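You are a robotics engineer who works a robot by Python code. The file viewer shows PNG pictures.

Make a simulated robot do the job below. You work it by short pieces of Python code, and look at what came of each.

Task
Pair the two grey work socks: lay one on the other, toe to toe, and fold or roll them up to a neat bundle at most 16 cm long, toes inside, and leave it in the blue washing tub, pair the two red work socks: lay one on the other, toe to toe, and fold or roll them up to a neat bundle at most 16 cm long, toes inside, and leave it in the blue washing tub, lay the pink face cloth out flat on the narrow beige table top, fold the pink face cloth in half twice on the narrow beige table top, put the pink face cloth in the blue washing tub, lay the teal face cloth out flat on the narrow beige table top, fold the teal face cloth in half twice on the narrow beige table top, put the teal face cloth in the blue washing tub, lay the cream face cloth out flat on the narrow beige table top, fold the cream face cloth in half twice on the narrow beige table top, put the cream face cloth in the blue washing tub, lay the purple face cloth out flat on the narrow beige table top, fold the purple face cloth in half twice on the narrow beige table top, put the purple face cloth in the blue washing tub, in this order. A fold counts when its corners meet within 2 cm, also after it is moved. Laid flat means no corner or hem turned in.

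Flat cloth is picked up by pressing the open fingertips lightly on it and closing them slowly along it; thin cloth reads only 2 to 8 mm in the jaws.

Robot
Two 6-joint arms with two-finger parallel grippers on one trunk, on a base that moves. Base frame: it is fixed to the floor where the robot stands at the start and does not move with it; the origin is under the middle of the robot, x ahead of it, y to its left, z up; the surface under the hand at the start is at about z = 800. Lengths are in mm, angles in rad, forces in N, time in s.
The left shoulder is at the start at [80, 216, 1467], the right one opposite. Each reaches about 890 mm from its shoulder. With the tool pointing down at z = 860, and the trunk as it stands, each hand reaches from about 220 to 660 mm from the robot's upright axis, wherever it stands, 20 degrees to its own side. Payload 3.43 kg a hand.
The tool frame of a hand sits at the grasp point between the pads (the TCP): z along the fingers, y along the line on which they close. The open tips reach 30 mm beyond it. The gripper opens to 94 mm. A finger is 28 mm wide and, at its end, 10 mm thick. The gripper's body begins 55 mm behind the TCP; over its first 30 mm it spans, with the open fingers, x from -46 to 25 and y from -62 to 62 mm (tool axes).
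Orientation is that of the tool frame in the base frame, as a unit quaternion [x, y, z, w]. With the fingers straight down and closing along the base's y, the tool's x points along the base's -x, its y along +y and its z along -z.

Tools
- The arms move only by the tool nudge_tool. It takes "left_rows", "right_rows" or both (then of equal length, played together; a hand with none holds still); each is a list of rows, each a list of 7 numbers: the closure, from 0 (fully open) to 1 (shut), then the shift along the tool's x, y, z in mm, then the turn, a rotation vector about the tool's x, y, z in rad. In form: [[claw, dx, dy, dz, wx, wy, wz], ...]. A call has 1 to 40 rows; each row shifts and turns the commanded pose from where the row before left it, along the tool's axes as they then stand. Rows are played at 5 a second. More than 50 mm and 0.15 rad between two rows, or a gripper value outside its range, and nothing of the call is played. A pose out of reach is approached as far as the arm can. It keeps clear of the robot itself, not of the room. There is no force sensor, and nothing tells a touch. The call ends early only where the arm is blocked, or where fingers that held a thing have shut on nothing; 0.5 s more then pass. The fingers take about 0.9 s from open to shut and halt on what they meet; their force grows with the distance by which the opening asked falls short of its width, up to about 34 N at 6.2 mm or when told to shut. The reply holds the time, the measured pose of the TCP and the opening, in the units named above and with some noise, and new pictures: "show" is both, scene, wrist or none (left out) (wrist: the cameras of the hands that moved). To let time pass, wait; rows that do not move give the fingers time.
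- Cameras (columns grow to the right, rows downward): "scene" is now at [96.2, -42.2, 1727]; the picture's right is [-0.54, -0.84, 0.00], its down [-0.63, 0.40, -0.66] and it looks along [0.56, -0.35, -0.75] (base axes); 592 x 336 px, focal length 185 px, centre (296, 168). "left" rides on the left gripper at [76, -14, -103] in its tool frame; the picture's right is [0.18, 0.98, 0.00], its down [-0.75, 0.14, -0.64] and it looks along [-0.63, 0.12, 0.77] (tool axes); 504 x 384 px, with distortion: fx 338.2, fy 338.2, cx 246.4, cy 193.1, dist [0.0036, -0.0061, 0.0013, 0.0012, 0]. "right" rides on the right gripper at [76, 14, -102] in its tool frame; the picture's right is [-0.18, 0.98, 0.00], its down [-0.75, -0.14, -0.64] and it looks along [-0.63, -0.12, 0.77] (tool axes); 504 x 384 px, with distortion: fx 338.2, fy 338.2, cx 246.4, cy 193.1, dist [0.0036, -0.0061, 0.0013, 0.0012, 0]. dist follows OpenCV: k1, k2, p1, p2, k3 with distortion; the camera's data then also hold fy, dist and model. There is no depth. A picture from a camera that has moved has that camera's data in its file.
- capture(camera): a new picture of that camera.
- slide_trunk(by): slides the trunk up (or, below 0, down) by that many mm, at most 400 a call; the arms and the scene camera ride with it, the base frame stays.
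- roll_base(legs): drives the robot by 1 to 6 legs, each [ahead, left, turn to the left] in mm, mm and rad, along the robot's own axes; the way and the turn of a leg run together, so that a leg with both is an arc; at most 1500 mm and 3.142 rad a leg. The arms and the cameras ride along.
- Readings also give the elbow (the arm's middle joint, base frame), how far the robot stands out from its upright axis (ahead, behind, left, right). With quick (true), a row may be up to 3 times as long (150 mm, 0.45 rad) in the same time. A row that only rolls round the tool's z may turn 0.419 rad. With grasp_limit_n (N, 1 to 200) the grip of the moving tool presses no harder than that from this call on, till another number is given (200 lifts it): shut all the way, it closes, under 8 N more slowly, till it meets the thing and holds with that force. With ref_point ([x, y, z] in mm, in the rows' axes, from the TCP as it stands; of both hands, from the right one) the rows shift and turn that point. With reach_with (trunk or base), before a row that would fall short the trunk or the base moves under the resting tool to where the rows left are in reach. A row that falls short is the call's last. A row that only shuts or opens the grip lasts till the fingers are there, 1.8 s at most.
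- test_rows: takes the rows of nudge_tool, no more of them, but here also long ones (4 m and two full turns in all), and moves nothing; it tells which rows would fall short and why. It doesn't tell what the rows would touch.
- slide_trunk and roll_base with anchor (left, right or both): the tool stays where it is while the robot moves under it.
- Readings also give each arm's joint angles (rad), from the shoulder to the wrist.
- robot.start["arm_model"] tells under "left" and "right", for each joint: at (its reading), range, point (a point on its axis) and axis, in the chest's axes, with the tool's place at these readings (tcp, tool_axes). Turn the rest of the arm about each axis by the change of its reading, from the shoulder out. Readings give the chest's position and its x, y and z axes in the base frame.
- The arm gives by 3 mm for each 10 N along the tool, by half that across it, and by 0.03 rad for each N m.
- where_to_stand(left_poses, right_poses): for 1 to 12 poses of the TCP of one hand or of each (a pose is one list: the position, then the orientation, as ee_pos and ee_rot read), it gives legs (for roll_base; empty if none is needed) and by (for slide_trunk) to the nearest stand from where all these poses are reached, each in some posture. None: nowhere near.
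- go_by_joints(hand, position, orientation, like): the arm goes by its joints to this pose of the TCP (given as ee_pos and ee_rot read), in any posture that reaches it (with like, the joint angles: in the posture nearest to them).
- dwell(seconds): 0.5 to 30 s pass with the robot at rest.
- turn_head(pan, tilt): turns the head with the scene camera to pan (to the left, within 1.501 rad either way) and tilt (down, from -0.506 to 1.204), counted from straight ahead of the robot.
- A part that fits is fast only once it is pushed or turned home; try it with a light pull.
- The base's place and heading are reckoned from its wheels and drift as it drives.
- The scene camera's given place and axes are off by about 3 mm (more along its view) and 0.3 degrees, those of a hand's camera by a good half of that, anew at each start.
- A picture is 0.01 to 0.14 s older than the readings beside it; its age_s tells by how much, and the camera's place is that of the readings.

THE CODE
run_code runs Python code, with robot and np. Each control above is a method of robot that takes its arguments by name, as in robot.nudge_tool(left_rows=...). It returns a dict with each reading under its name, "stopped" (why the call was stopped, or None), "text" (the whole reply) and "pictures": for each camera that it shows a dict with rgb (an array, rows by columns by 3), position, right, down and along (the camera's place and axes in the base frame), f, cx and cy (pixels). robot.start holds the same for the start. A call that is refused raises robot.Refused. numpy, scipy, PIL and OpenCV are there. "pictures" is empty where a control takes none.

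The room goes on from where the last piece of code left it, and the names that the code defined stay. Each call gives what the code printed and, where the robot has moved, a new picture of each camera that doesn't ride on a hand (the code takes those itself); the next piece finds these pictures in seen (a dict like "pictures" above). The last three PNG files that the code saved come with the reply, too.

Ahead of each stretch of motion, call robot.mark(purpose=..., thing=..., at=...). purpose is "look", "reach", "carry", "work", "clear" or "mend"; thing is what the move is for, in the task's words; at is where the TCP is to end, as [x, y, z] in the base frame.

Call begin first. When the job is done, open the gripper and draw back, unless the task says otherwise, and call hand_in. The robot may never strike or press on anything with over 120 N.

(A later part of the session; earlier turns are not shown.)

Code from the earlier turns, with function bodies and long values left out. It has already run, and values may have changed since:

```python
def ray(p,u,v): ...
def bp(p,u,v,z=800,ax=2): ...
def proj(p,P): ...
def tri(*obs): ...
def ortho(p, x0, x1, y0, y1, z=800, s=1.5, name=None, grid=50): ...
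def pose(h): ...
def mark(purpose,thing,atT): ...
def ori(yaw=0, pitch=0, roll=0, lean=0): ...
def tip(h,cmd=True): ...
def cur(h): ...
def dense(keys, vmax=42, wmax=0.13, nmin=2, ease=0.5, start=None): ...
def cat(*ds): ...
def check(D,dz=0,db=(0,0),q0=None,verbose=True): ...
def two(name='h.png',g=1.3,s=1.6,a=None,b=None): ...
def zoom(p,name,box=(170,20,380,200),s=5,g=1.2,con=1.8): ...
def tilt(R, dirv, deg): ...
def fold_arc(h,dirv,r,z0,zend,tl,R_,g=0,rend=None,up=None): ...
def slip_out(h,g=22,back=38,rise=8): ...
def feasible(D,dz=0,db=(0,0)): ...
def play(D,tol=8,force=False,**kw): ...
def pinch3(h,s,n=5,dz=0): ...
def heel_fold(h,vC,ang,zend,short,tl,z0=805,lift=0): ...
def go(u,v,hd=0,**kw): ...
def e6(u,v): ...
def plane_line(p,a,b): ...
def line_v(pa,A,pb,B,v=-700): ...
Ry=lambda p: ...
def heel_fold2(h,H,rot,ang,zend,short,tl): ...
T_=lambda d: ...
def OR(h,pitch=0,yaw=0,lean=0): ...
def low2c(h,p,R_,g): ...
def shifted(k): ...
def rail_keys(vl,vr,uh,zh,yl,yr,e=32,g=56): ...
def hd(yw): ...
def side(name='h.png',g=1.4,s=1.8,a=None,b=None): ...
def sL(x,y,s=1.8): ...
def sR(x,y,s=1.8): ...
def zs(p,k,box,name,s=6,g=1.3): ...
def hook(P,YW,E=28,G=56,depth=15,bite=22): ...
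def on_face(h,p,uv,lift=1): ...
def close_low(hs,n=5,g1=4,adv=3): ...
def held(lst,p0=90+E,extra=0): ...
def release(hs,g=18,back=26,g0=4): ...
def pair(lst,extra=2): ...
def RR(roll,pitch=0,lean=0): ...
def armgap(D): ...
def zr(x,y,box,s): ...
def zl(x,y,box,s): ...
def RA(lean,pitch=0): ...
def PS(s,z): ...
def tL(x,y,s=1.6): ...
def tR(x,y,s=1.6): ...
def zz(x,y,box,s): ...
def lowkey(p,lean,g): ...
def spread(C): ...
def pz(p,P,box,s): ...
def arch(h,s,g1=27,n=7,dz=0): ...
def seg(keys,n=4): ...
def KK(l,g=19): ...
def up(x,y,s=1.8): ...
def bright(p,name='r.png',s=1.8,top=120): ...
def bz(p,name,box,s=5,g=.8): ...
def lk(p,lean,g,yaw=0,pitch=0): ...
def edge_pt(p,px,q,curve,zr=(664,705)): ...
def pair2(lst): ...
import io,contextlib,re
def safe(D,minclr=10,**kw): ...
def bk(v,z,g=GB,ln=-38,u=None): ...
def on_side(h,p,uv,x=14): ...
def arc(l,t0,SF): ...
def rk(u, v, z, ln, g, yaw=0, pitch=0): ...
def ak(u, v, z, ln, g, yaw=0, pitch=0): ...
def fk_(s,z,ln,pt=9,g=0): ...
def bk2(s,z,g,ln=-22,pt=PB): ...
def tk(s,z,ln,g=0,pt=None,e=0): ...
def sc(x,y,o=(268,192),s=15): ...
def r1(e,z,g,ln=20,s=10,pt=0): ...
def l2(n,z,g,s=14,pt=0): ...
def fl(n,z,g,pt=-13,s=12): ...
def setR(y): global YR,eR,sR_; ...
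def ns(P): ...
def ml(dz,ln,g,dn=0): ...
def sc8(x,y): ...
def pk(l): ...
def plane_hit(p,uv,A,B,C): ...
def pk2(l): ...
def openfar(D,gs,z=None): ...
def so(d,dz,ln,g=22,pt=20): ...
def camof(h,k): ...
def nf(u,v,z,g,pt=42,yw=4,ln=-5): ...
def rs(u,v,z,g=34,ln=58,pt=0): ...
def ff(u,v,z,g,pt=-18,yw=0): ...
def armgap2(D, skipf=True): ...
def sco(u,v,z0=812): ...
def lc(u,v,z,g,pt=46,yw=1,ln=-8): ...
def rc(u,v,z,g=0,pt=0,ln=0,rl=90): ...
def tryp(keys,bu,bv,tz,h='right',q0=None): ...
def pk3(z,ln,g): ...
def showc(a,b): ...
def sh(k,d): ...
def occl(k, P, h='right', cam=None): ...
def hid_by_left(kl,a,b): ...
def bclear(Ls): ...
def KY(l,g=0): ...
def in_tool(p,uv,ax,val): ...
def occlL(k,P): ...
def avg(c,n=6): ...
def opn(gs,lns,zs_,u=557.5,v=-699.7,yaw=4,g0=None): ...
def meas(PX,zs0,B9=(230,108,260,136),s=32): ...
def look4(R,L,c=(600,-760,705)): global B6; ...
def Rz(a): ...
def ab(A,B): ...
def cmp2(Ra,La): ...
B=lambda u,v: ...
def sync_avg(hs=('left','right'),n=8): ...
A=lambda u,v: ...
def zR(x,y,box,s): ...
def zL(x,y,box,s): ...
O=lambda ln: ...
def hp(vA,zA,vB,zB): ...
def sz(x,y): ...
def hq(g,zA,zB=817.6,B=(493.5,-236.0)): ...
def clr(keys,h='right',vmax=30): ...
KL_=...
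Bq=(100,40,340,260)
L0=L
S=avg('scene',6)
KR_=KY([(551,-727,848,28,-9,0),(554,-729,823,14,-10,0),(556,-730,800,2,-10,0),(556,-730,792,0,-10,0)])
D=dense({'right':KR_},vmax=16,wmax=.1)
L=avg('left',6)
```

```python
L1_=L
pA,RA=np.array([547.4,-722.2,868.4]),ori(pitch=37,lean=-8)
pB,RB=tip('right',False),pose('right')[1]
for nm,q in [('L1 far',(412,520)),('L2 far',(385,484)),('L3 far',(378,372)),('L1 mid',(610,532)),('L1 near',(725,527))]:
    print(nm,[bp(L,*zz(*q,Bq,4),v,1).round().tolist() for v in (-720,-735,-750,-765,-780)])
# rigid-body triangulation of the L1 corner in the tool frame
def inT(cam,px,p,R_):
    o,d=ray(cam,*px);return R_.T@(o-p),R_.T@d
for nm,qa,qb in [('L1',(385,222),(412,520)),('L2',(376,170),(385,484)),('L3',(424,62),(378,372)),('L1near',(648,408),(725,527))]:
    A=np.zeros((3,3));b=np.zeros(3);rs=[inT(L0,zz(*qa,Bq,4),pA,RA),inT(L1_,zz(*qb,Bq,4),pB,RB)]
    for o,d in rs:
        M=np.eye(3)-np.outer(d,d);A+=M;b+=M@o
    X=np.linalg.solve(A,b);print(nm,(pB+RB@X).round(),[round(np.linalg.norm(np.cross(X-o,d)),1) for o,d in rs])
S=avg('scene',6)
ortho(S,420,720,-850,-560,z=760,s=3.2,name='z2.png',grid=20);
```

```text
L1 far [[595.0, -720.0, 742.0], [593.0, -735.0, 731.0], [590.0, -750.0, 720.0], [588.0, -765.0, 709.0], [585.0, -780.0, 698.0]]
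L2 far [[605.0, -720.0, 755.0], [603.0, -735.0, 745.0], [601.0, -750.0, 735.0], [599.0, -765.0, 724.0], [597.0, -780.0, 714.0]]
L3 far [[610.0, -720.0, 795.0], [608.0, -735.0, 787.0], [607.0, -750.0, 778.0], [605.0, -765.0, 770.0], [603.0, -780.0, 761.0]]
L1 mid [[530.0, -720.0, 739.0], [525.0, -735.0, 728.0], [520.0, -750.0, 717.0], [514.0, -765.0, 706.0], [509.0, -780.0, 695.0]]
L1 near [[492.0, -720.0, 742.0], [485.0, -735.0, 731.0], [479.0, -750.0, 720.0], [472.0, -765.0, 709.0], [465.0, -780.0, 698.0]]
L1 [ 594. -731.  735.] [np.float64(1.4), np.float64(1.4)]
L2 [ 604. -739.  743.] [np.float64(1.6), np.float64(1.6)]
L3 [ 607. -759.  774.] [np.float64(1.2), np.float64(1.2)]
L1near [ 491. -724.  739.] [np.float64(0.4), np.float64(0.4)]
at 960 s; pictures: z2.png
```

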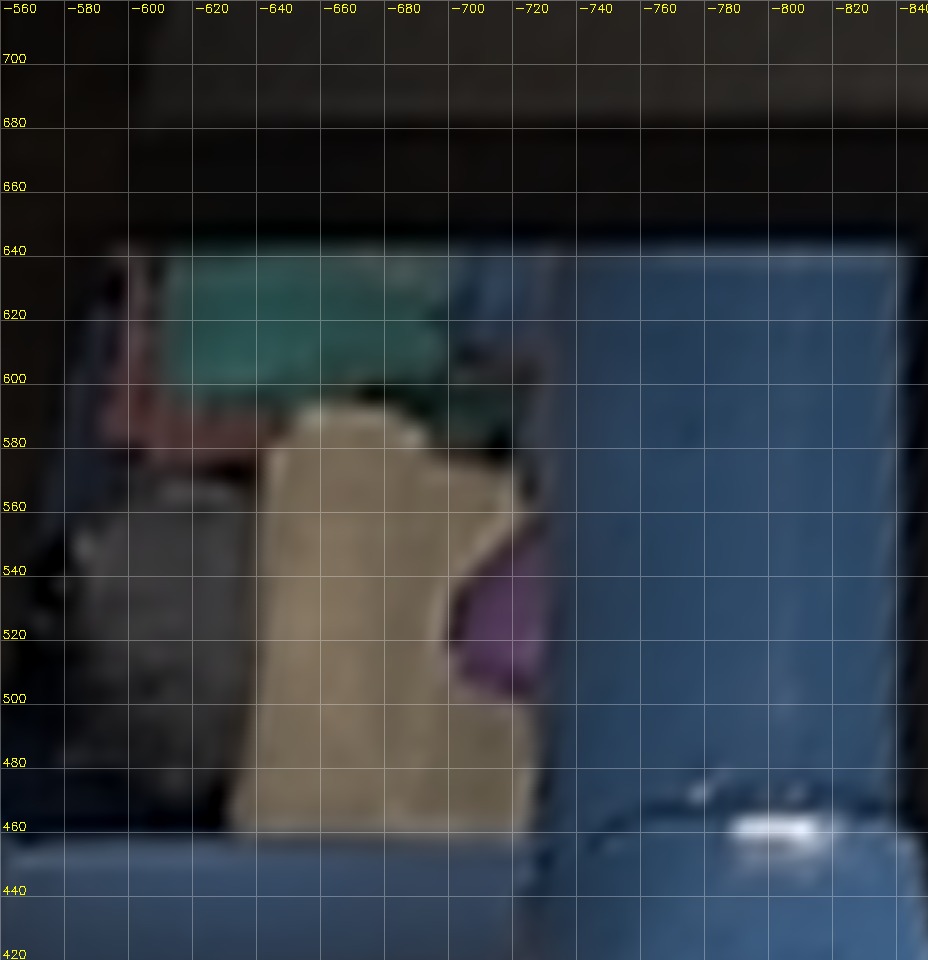

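```python
OF=np.array([.9,1.2,.8])
def KO(l,g=0): return [(k[0]-OF,k[1],k[2]) for k in KY(l,g)]
KR_=KO([(557.5,-744,787,0,-10,0),(558,-752,777,0,-10,0),(558,-744,770.5,0,-10,0),(558,-733,764,0,-9,0)])
D=dense({'right':KR_},vmax=[9,7,6,7],wmax=.1)
safe(D,minclr=10)
L=avg('left',6);R=avg('right',3);two('h.png')
bz(L,'z.png',(140,50,290,190),7,g=.8)
```

```text
right 9 rows; ik err max 0.0 @ 6 clear (33, 'topshelf', 13) @ 0 dq 0.02 
  qmin [ 0.03  0.36  0.    1.08 -0.18 -1.55 -0.06] qmax [ 0.07  0.38  0.    1.2  -0.16 -1.46 -0.02]
armgap (159, 0)
right tip [ 557.6 -732.9  763.3] err [0.5 1.3 0.1] 0.004 gap 18.4 t 962.6
at 963 s; pictures: scene, h.png, z.png
```

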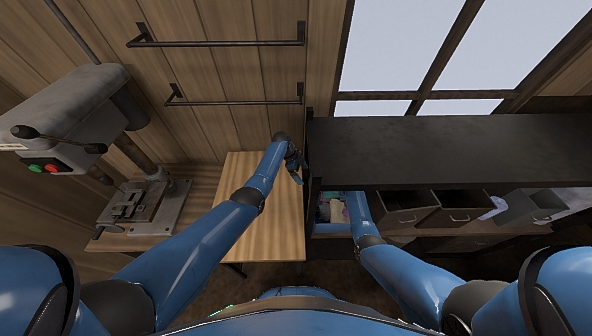

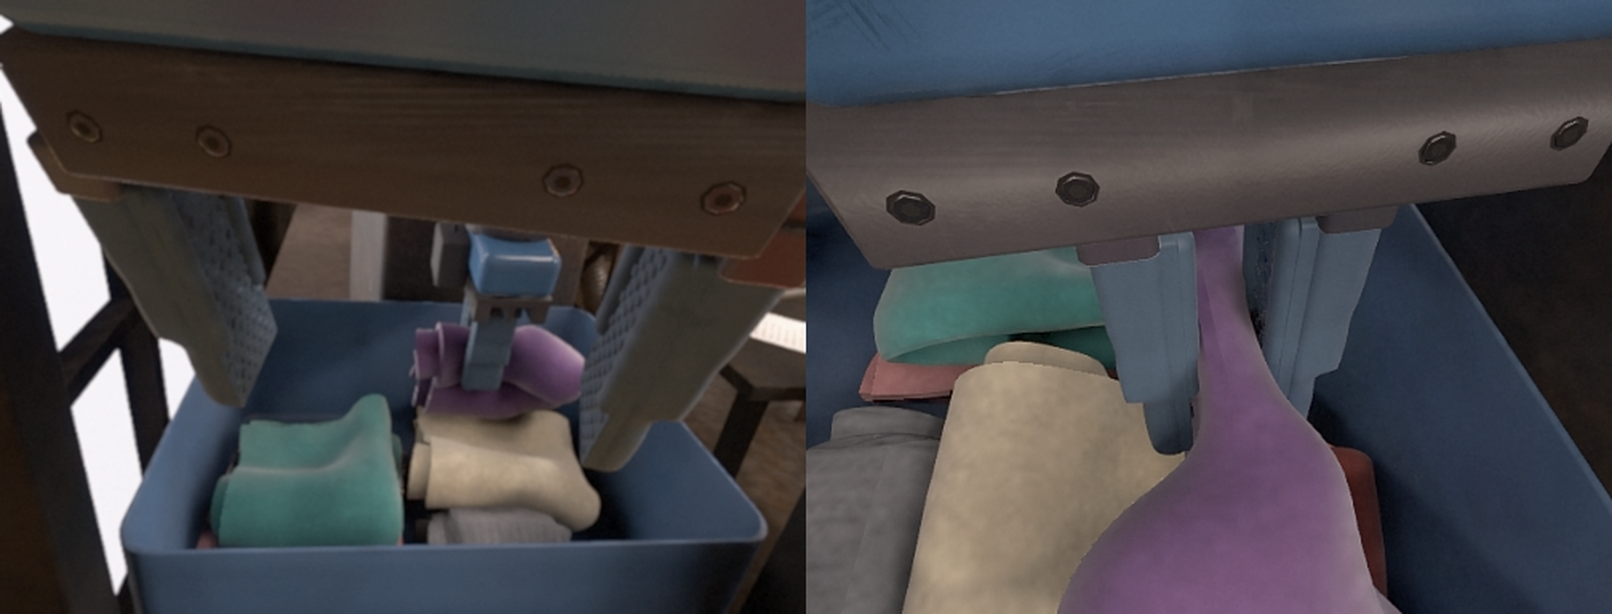

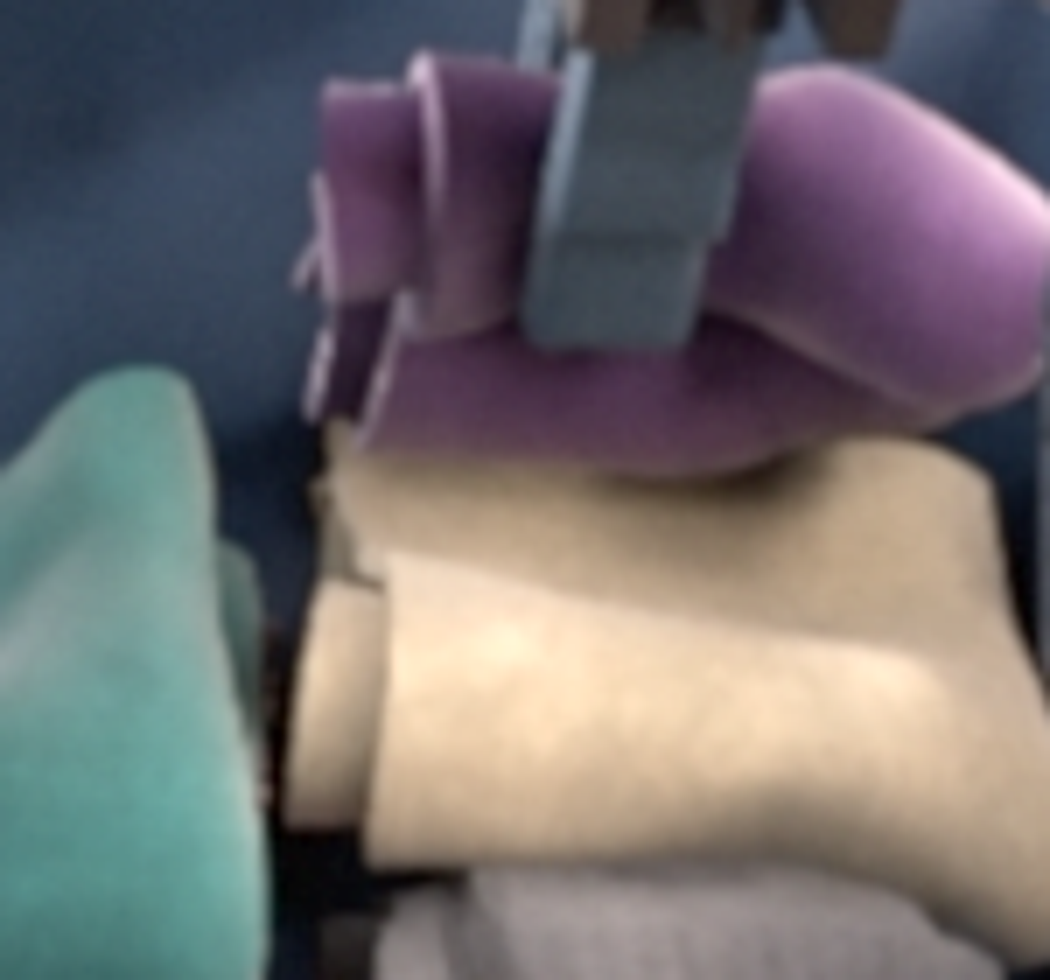

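```python
B7=(140,50,290,190)
for nm,q in [('creamL4',(327,418)),('L1 far',(358,448)),('L1 500',(500,455)),('L1 low',(680,478)),('L2 far',(312,418)),('L4',(298,285))]:
    print(nm,[bp(L,*zz(*q,B7,7),z).round().tolist() for z in ((712,716,720,724) if nm!='L4' else (745,750))])
print('cream before',pz(L,(598,-762,718),B7,7))
bz(L,'z.png',(225,105,262,140),26,g=.7)
```

```text
creamL4 [[598.0, -761.0, 712.0], [598.0, -756.0, 716.0], [599.0, -750.0, 720.0], [600.0, -745.0, 724.0]]
L1 far [[592.0, -752.0, 712.0], [593.0, -746.0, 716.0], [594.0, -741.0, 720.0], [595.0, -735.0, 724.0]]
L1 500 [[564.0, -750.0, 712.0], [565.0, -745.0, 716.0], [566.0, -739.0, 720.0], [567.0, -734.0, 724.0]]
L1 low [[528.0, -744.0, 712.0], [530.0, -739.0, 716.0], [532.0, -733.0, 720.0], [534.0, -728.0, 724.0]]
L2 far [[601.0, -761.0, 712.0], [601.0, -756.0, 716.0], [602.0, -750.0, 720.0], [603.0, -745.0, 724.0]]
L4 [[606.0, -759.0, 745.0], [607.0, -751.0, 750.0]]
cream before [327. 391.]
at 963 s; pictures: z.png
```

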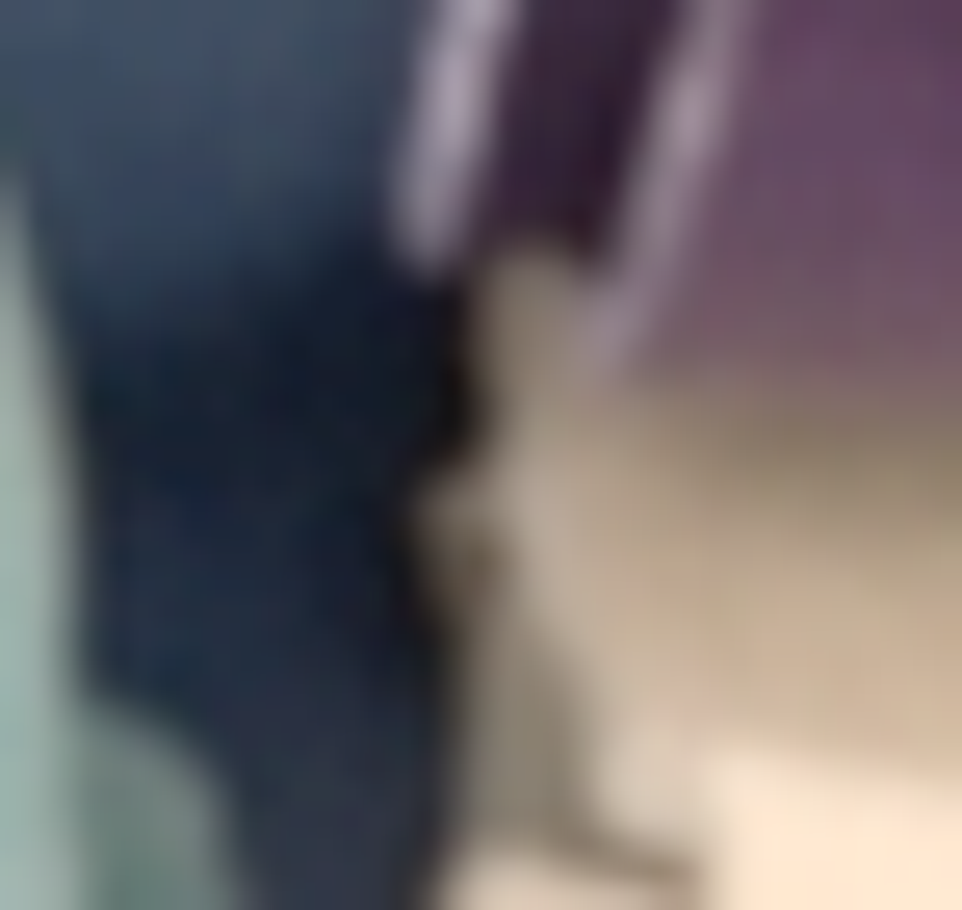

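```python
KR_=KO([(558,-723,755,0,-6,0),(558,-716,746,0,-2,0),(558,-713.5,739,0,1,0)])
D=dense({'right':KR_},vmax=[7,6,5],wmax=.1)
safe(D,minclr=10)
L=avg('left',6);R=avg('right',3);two('h.png')
bz(L,'z.png',(140,50,290,190),7,g=.8)
```

```text
right 7 rows; ik err max 0.0 @ 6 clear (47, 'topshelf', 13) @ 0 dq 0.03 
  qmin [ 0.04  0.38  0.    0.97 -0.15 -1.45 -0.09] qmax [ 0.08  0.4   0.    1.08  0.02 -1.38 -0.02]
armgap (163, 2)
right tip [ 557.1 -713.6  739. ] err [0.1 1.2 0.8] 0.003 gap 18.4 t 964.5
at 965 s; pictures: scene, h.png, z.png
```

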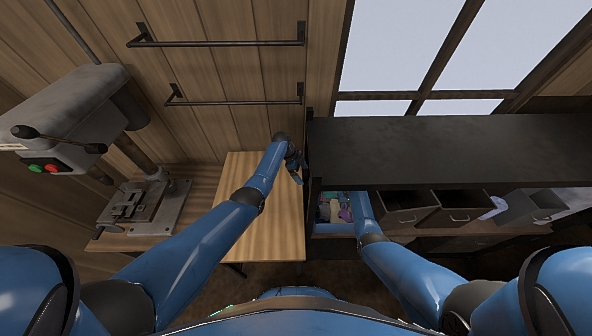

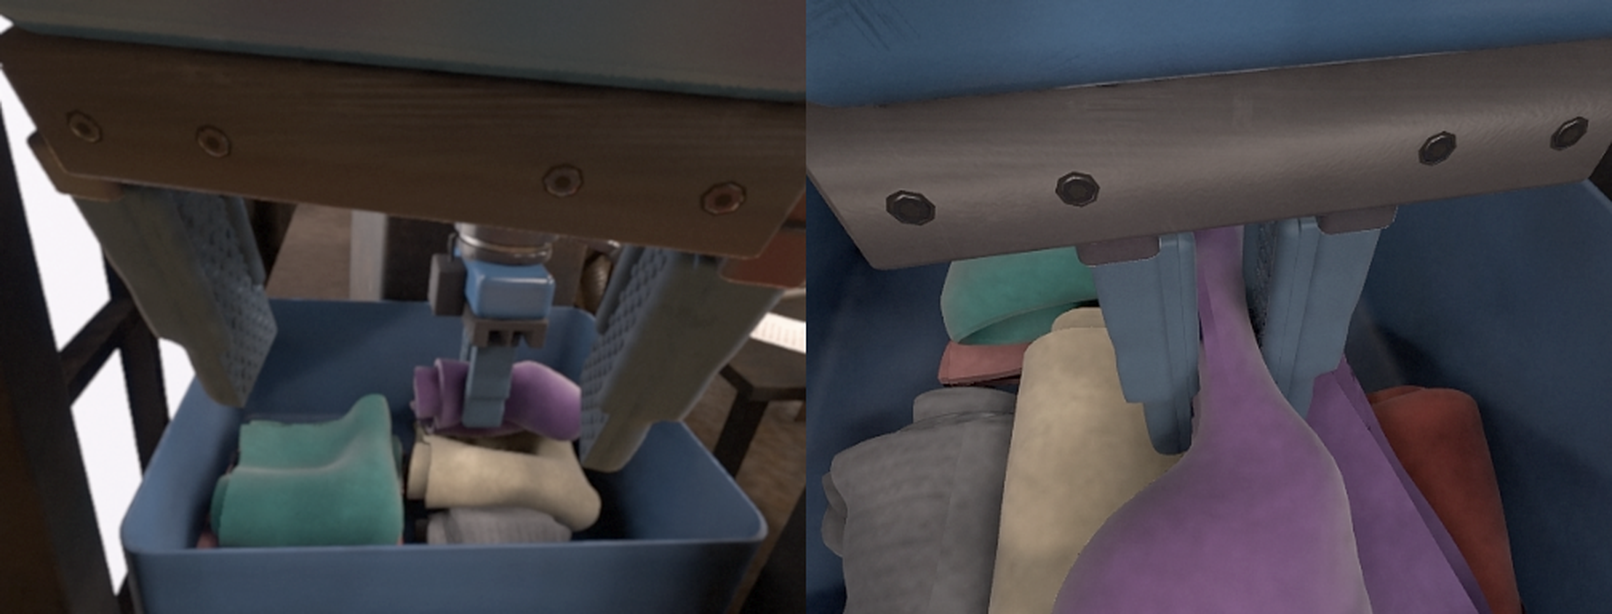

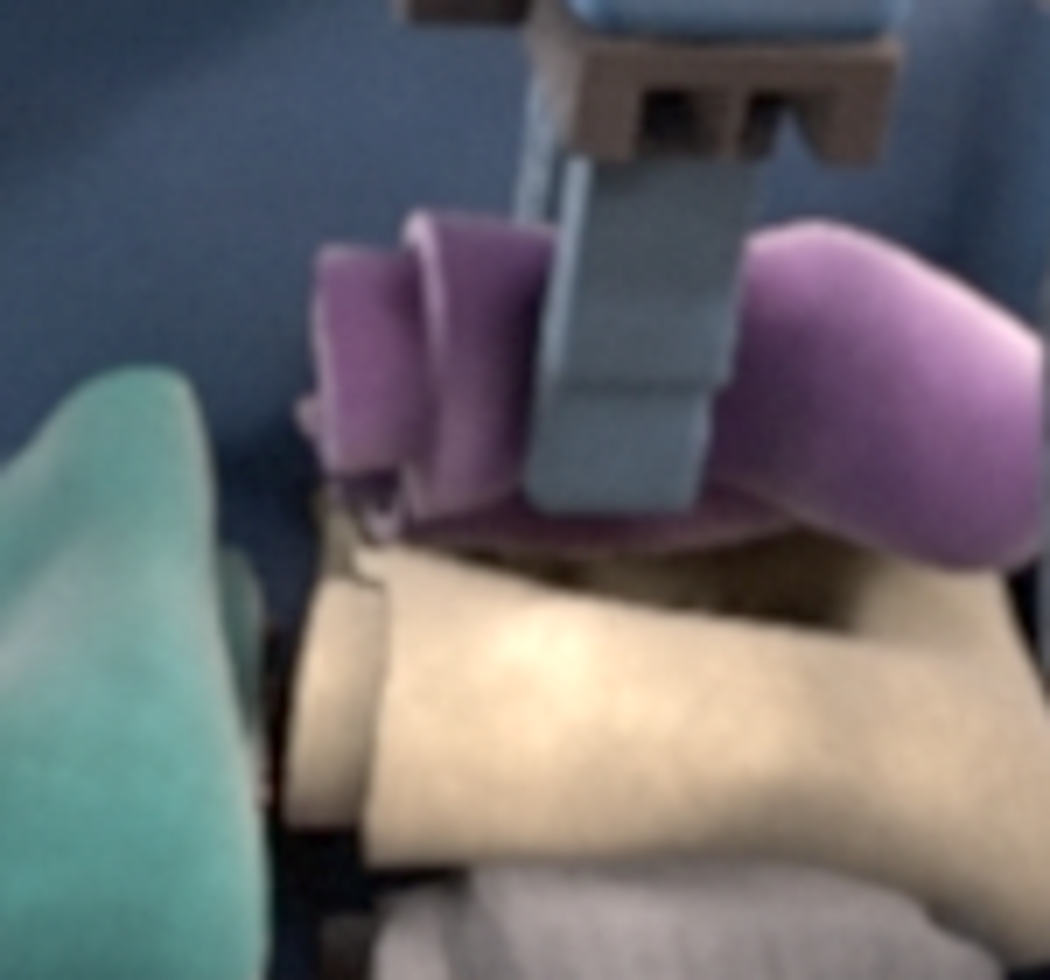

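```python
mark('carry','purple face cloth',(557,-695,768))
k0=rk(557.5,-722.8-1.2,733.5-.8,4,18.4)
D0={'right':[((cur('right')[0]+k0[0])/2,ori(lean=2.5),0),(k0[0],k0[1],0)]}
D1=opn([21,26,32,38,44],[4.5,5.5,7,8,8.5],[732.7]*5,u=557.5,v=-724,yaw=0,g0=18.4)
print([(k[0]+k[1][:,1]*k[2]/2).round(1).tolist() for k in D1['right']])
safe(cat(D0,D1),minclr=8)
L=avg('left',6);R=avg('right',3);two('h.png')
bz(L,'z.png',(140,50,290,190),7,g=.8)
```

```text
[[557.5, -704.4, 734.2], [557.5, -700.6, 735.0], [557.5, -695.2, 736.2], [557.5, -689.3, 737.6], [557.5, -683.5, 738.8], [557.5, -680.5, 739.2]]
right 8 rows; ik err max 0.0 @ 3 clear (47, 'tubR', 20) @ 3 dq 0.03 
  qmin [ 0.09  0.41  0.    0.92  0.04 -1.37 -0.16] qmax [ 0.13  0.42  0.    0.95  0.15 -1.36 -0.1 ]
armgap (171, 7)
right tip [ 557.9 -700.8  736.3] err [0.4 1.6 0.4] 0.006 gap 43.9 t 966.6
at 967 s; pictures: scene, h.png, z.png
```

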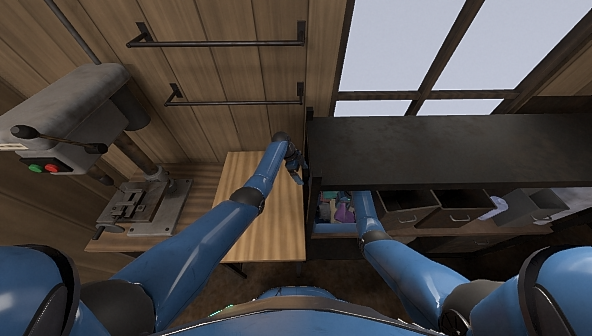

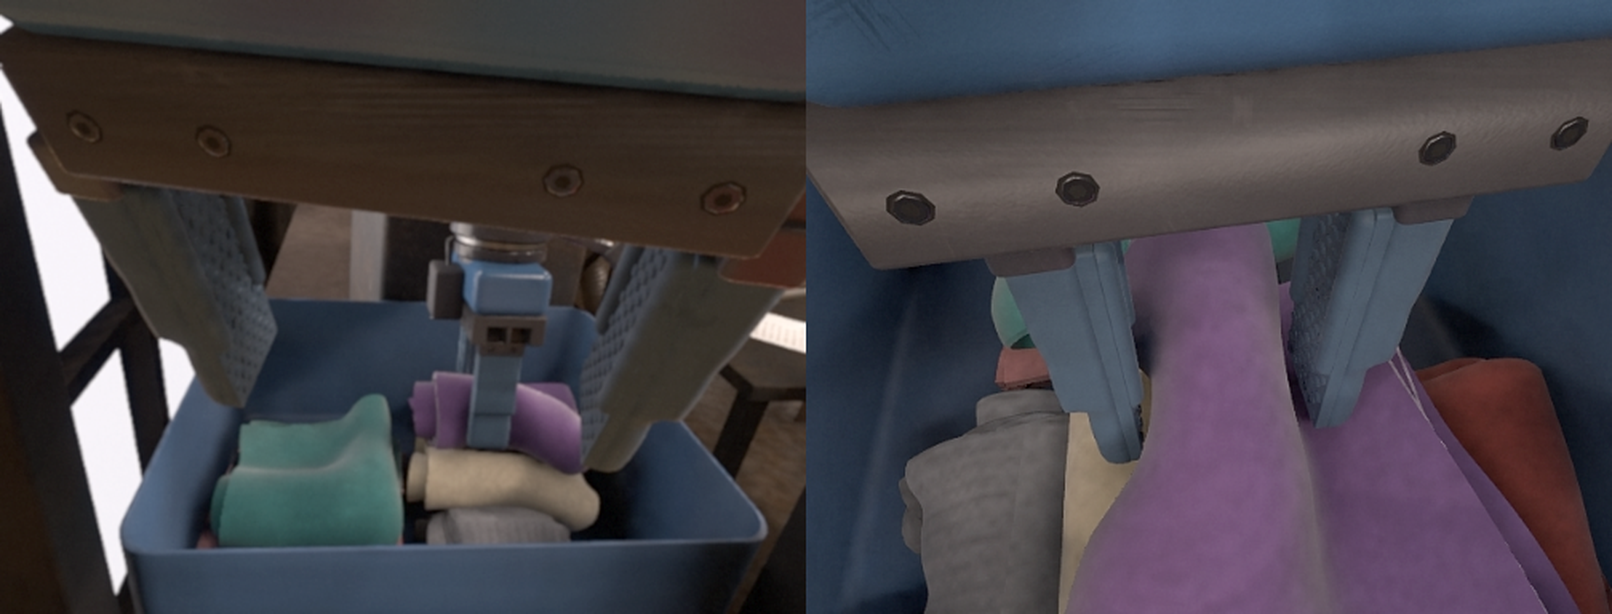

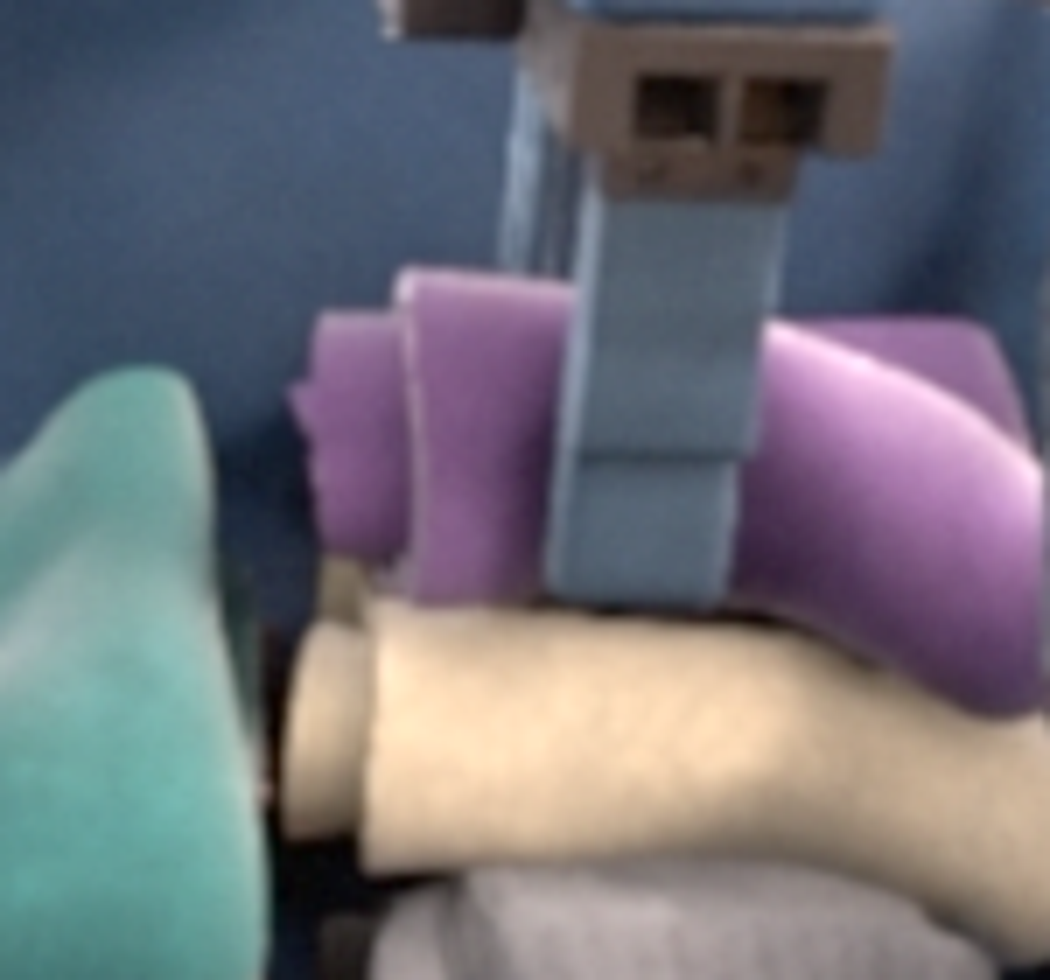

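```python
D1=opn([51,58,66,74,82,90],[9,9,8.5,8,7.5,7],[732.7]*6,u=557.5,v=-724.3,yaw=0,g0=44)
print([(k[0]+k[1][:,1]*k[2]/2).round(1).tolist() for k in D1['right']])
safe(D1,minclr=8)
L=avg('left',6);R=avg('right',3);two('h.png')
bz(L,'z.png',(140,40,290,180),7,g=.8)
```

```text
[[557.5, -677.4, 740.1], [557.5, -670.5, 741.2], [557.5, -663.0, 741.9], [557.5, -655.0, 742.4], [557.5, -647.0, 742.9], [557.5, -638.9, 743.2], [557.5, -635.0, 743.7]]
right 7 rows; ik err max 0.0 @ 0 clear (51, 'tubR', 20) @ 0 dq 0.01 
  qmin [ 0.06  0.41  0.    0.93  0.12 -1.38 -0.16] qmax [ 0.12  0.42  0.    0.96  0.16 -1.37 -0.09]
armgap (146, 6)
right tip [ 558.1 -678.3  739.2] err [0.7 1.4 1. ] 0.004 gap 89.6 t 968.2
at 968 s; pictures: scene, h.png, z.png
```

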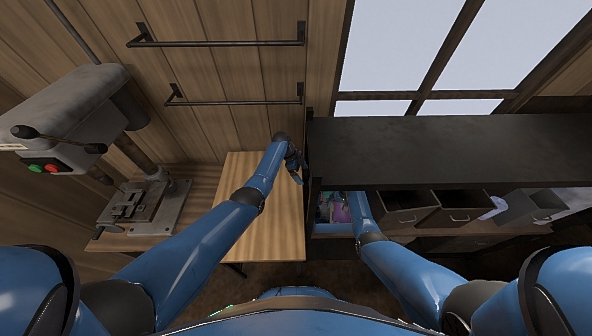

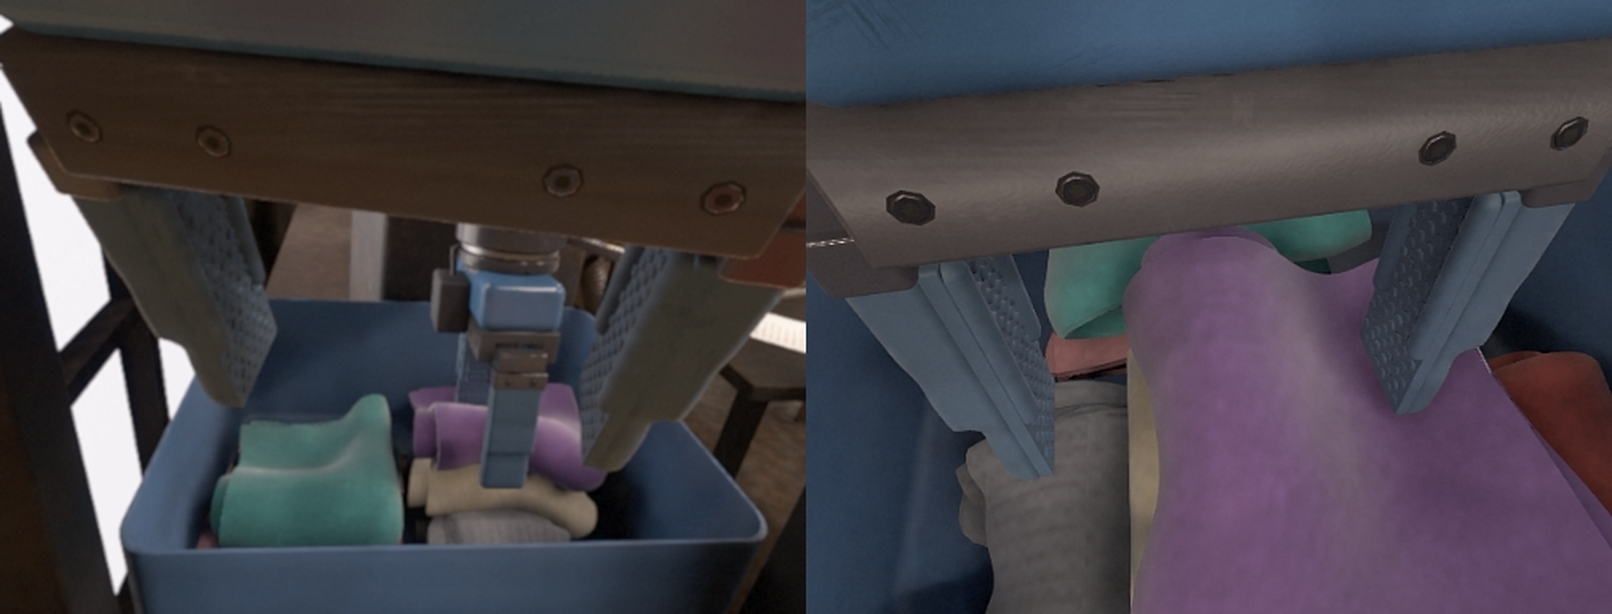

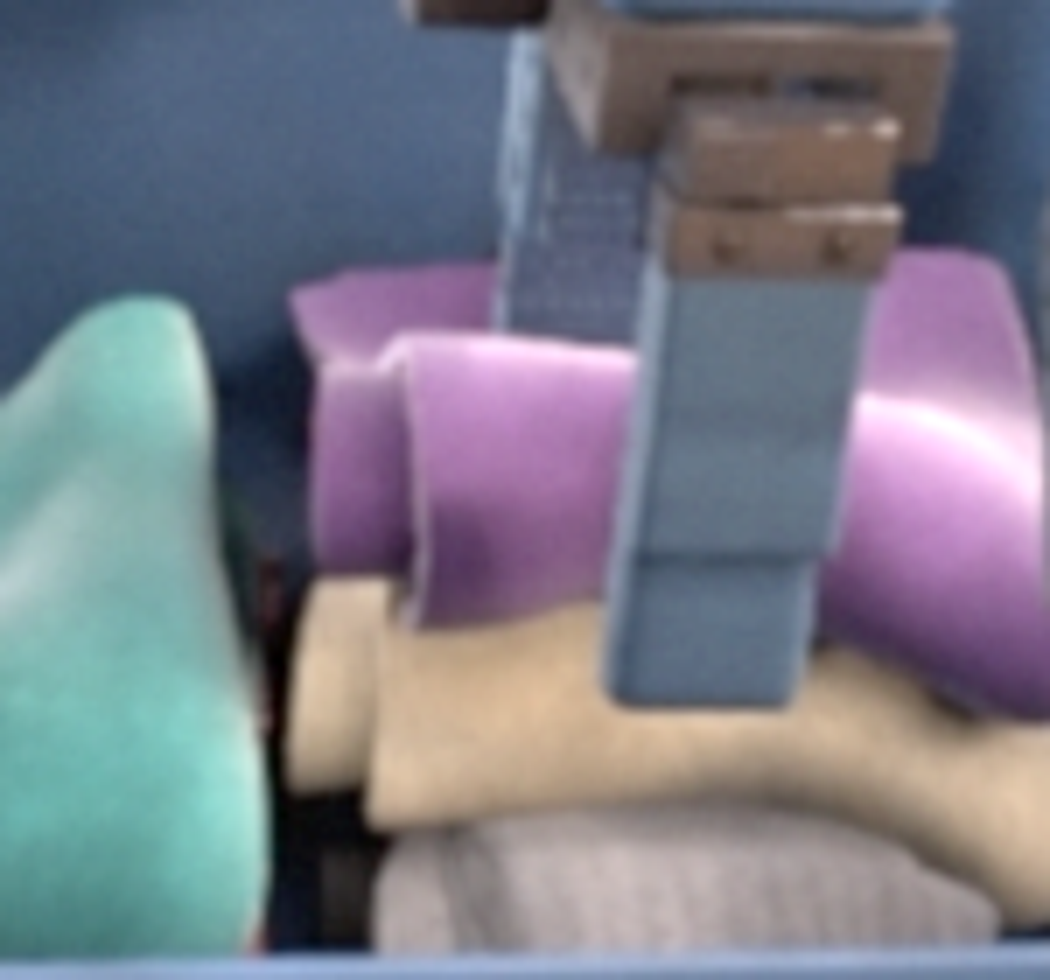

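```python
mark('clear','purple face cloth',(550,-742,825))
K={'right':[rk(557.5,-724.5,739,7,90),rk(557.5,-726,752,8,90),(np.array([557,-695,778.]),ori(lean=6,pitch=2),90),(np.array([556,-745,795.]),ori(lean=2,pitch=10),90)]}
D=dense(K,vmax=[4,8,16,22])
safe(D,minclr=8)
L=avg('left',6);R=avg('right',5);two('h.png');Ra=R;La=L
bz(L,'z.png',(140,40,290,180),7,g=.8)
uv=proj(R,(600,-762,725))[0].round().astype(int);print(uv)
Ba=(max(uv[0]-55,0),uv[1]-50,uv[0]+55,uv[1]+50)
bz(R,'z2.png',Ba,9)
```

```text
right 9 rows; ik err max 0.0 @ 1 clear (40, 'topshelf', 14) @ 7 dq 0.08 
  qmin [ 0.06  0.25  0.    0.97  0.06 -1.51 -0.17] qmax [ 0.17  0.4   0.    1.37  0.14 -1.38 -0.08]
armgap (144, 2)
right tip [ 556.6 -744.2  796. ] err [0.6 0.9 1. ] 0.003 gap 89.6 t 970.6
[226 121]
at 971 s; pictures: scene, h.png, z.png, z2.png
```

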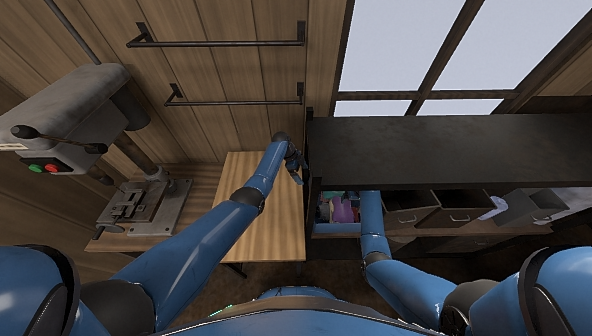

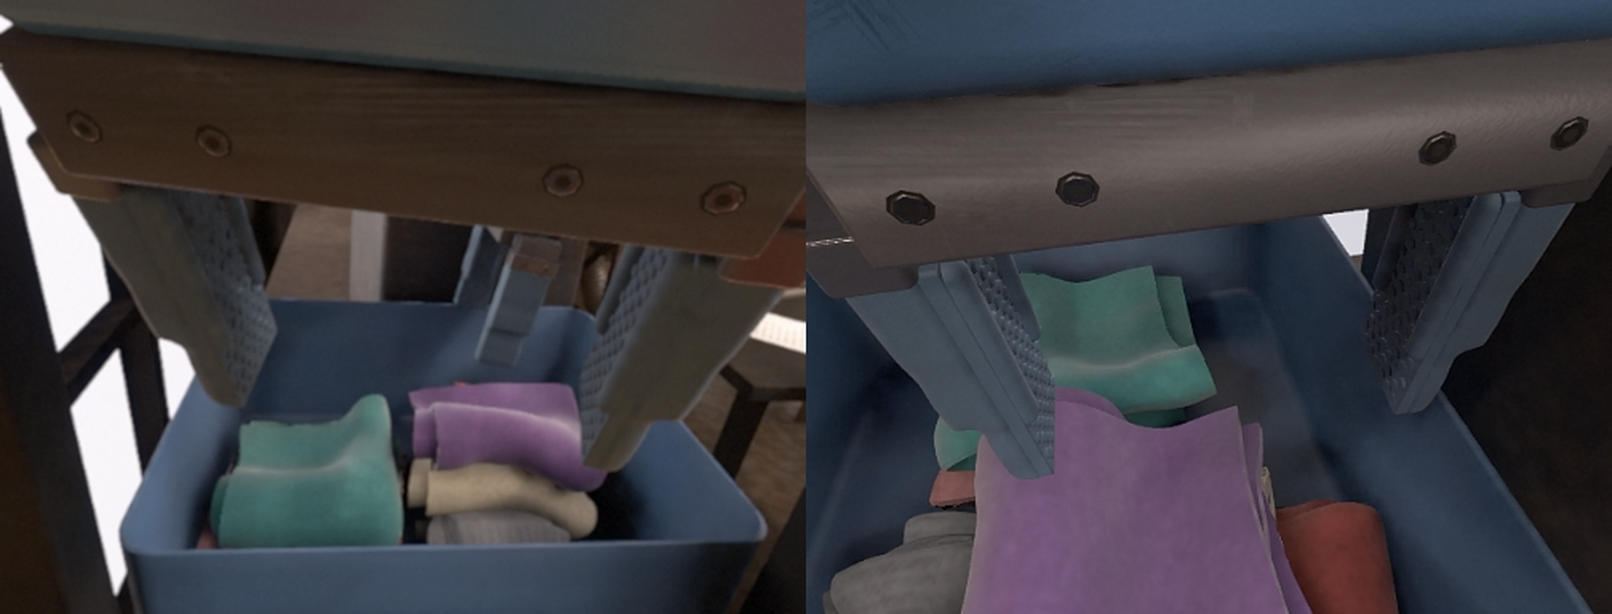

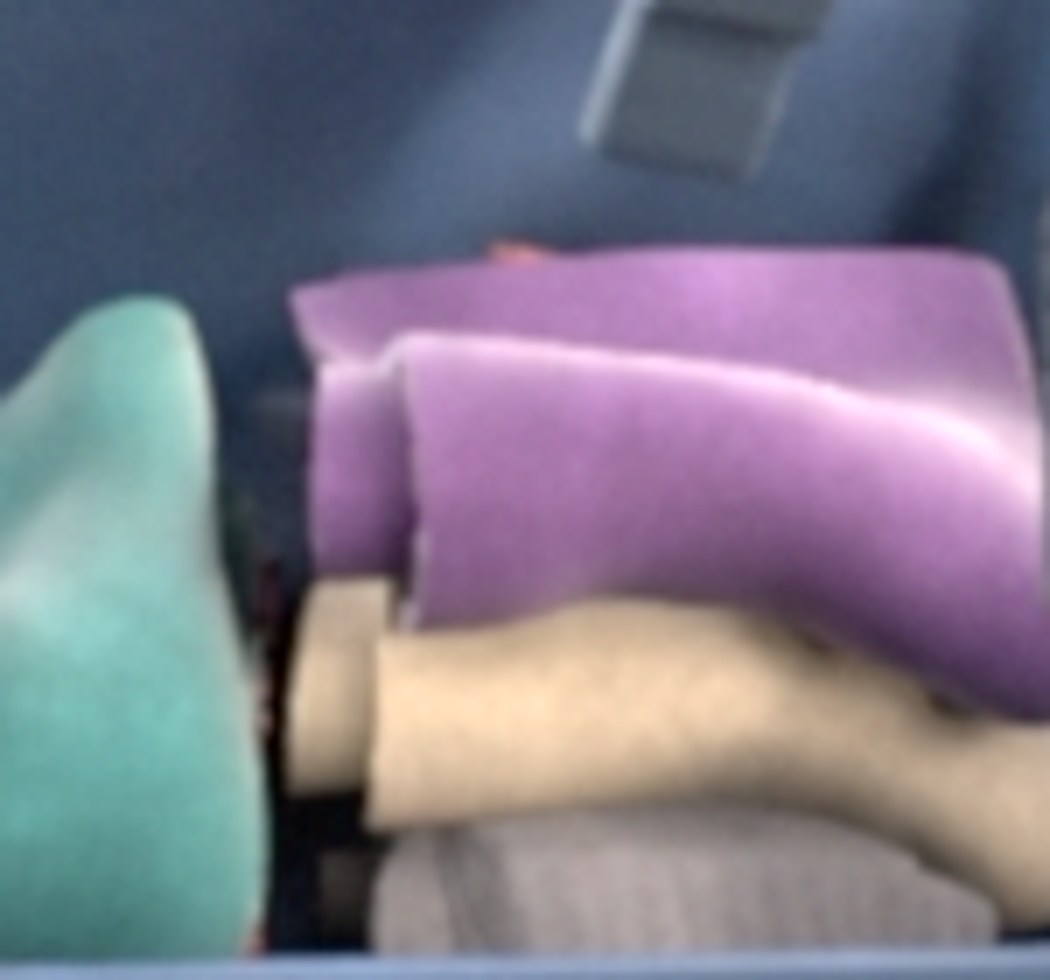

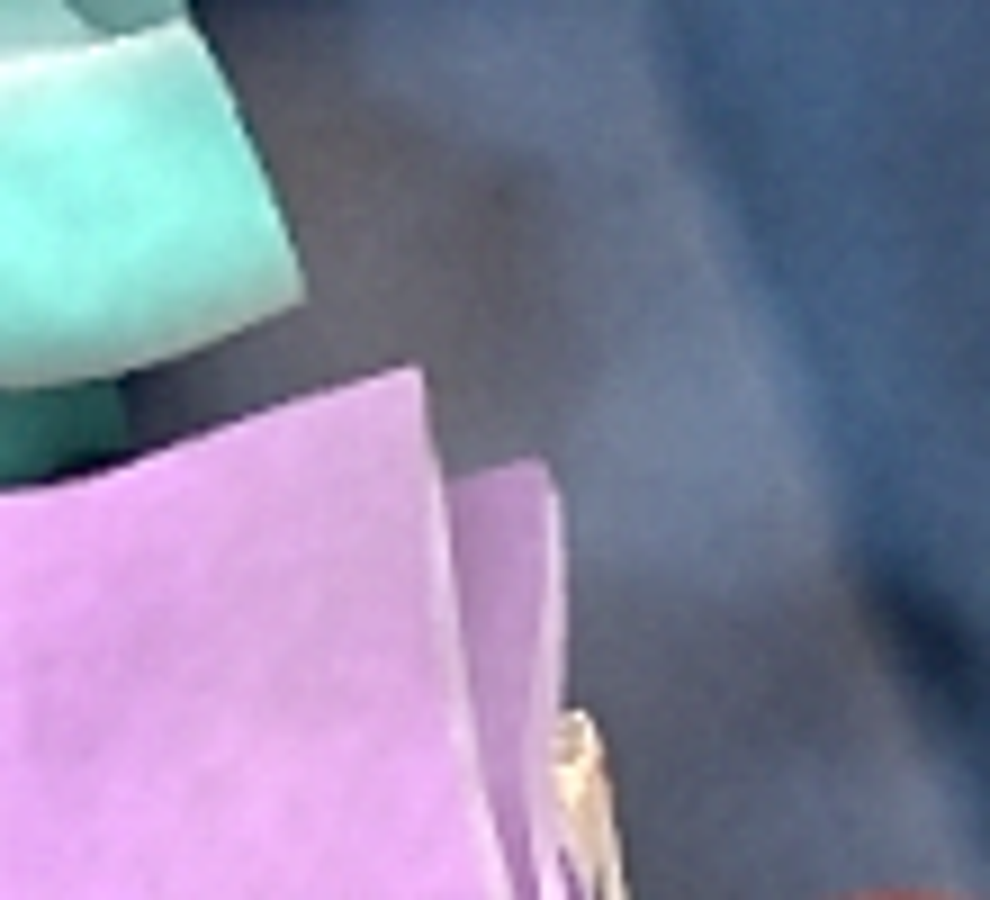

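```python
B8=(140,40,290,180)
C4,e=tri((La,*zz(289,292,B8,7)),(Ra,*zz(420,366,Ba,9)));print('L4',C4.round(1),e)
for z in (724,728,732,736): print('L3',bp(Ra,*zz(545,457,Ba,9),z).round(1))
for z in (694,700,706): print('cream',bp(Ra,*zz(585,708,Ba,9),z).round(1))
print('cam',Ra['position'].round())
```

```text
L4 [ 606.6 -758.1  727.8] [array([-0., -0.]), array([ 0., -0.])]
L3 [ 598.8 -766.   724. ]
L3 [ 595.9 -765.3  728. ]
L3 [ 592.9 -764.7  732. ]
L3 [ 590. -764.  736.]
cream [ 595.7 -768.2  694. ]
cream [ 591.9 -767.3  700. ]
cream [ 588.2 -766.3  706. ]
cam [ 459. -734.  914.]
at 971 s; pictures: none, as the robot has not moved
```

```python
Bb=(170,0,260,140)
bz(Ra,'z.png',Bb,8,g=.8)
ortho(Ra,500,780,-820,-600,z=715,s=3.6,name='z2.png',grid=20)
S=avg('scene',6)
ortho(S,440,680,-830,-590,z=730,s=3.6,name='z3.png',grid=20);
Rc=Ra;p0,R0=pose('right')
for v in (-745,-760,-775):
  for z in (795,815,835):
    for ln in (15,25,33):
      for p in (10,20):
        k=(np.array([556,v,z],float),ori(lean=ln,pitch=p),90)
        f=io.StringIO()
        with contextlib.redirect_stdout(f): check({'right':[k]})
        cl=int(re.findall(r'clear \((-?\d+)',f.getvalue())[0])
        cam=k[0]-30*k[1][:,2]+k[1]@[76,14,-102]
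        o=occl(k,(598,-756,714))
        if cl>=12 and o[0]=='ok': print(v,z,ln,p,cl,cam.round(),round(np.degrees(np.arctan2(-756-cam[1],cam[2]-714))),o[1].round())
```

```text
-745 795 15 10 29 [ 458. -762.  911.] 2 [210. 118.]
-745 795 15 20 27 [ 439. -757.  893.] 0 [205.  96.]
-745 795 25 10 20 [ 458. -782.  907.] 8 [192. 127.]
-745 795 25 20 19 [ 439. -774.  890.] 6 [187. 106.]
-745 795 33 10 16 [ 458. -797.  901.] 12 [178. 135.]
-745 795 33 20 16 [ 439. -787.  885.] 10 [173. 116.]
-745 815 15 10 31 [ 458. -762.  931.] 2 [204. 103.]
-745 815 15 20 43 [ 439. -757.  913.] 0 [198.  78.]
-745 815 25 10 37 [ 458. -782.  927.] 7 [182. 113.]
-745 815 25 20 34 [ 439. -774.  910.] 5 [176.  89.]
-745 815 33 10 29 [ 458. -797.  921.] 11 [166. 122.]
-745 815 33 20 28 [ 439. -787.  905.] 9 [159. 101.]
-745 835 15 10 14 [ 458. -762.  951.] 1 [199.  89.]
-745 835 15 20 25 [ 439. -757.  933.] 0 [191.  61.]
-745 835 25 10 25 [ 458. -782.  947.] 6 [174. 100.]
-745 835 25 20 37 [ 439. -774.  930.] 5 [166.  74.]
-745 835 33 10 33 [ 458. -797.  941.] 10 [155. 111.]
-745 835 33 20 45 [ 439. -787.  925.] 8 [147.  87.]
-760 795 15 10 24 [ 458. -777.  911.] 6 [230. 111.]
-760 795 15 20 21 [ 439. -772.  893.] 5 [226.  88.]
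-760 795 25 10 13 [ 458. -797.  907.] 12 [211. 118.]
-760 815 15 10 31 [ 458. -777.  931.] 5 [223.  96.]
-760 815 15 20 40 [ 439. -772.  913.] 5 [218.  70.]
-760 815 25 10 33 [ 458. -797.  927.] 11 [201. 104.]
-760 815 25 20 30 [ 439. -789.  910.] 9 [195.  80.]
-760 815 33 10 25 [ 458. -812.  921.] 15 [184. 113.]
-760 815 33 20 22 [ 439. -802.  905.] 13 [177.  89.]
-760 835 15 10 14 [ 458. -777.  951.] 5 [217.  83.]
-760 835 15 20 25 [ 439. -772.  933.] 4 [210.  54.]
-760 835 25 10 24 [ 458. -797.  947.] 10 [192.  92.]
-760 835 25 20 37 [ 439. -789.  930.] 9 [184.  65.]
-760 835 33 10 32 [ 458. -812.  941.] 14 [172. 102.]
-760 835 33 20 42 [ 439. -802.  925.] 12 [164.  76.]
-775 795 15 10 25 [ 458. -792.  911.] 10 [250. 104.]
-775 795 15 20 21 [ 439. -787.  893.] 10 [246.  80.]
-775 795 25 10 16 [ 458. -812.  907.] 16 [230. 109.]
-775 795 25 20 12 [ 439. -804.  890.] 15 [226.  86.]
-775 815 15 10 30 [ 458. -792.  931.] 9 [242.  90.]
-775 815 15 20 41 [ 439. -787.  913.] 9 [237.  63.]
-775 815 25 10 34 [ 458. -812.  927.] 15 [219.  96.]
-775 815 25 20 31 [ 439. -804.  910.] 14 [213.  70.]
-775 815 33 10 26 [ 458. -827.  921.] 19 [201. 103.]
-775 815 33 20 22 [ 439. -817.  905.] 18 [195.  78.]
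-775 835 15 10 14 [ 458. -792.  951.] 9 [235.  77.]
-775 835 15 20 25 [ 439. -787.  933.] 8 [229.  47.]
-775 835 25 10 23 [ 458. -812.  947.] 13 [209.  85.]
-775 835 25 20 37 [ 439. -804.  930.] 12 [202.  56.]
-775 835 33 10 31 [ 458. -827.  941.] 17 [189.  93.]
-775 835 33 20 42 [ 439. -817.  925.] 16 [181.  65.]
at 971 s; pictures: z.png, z2.png, z3.png
```

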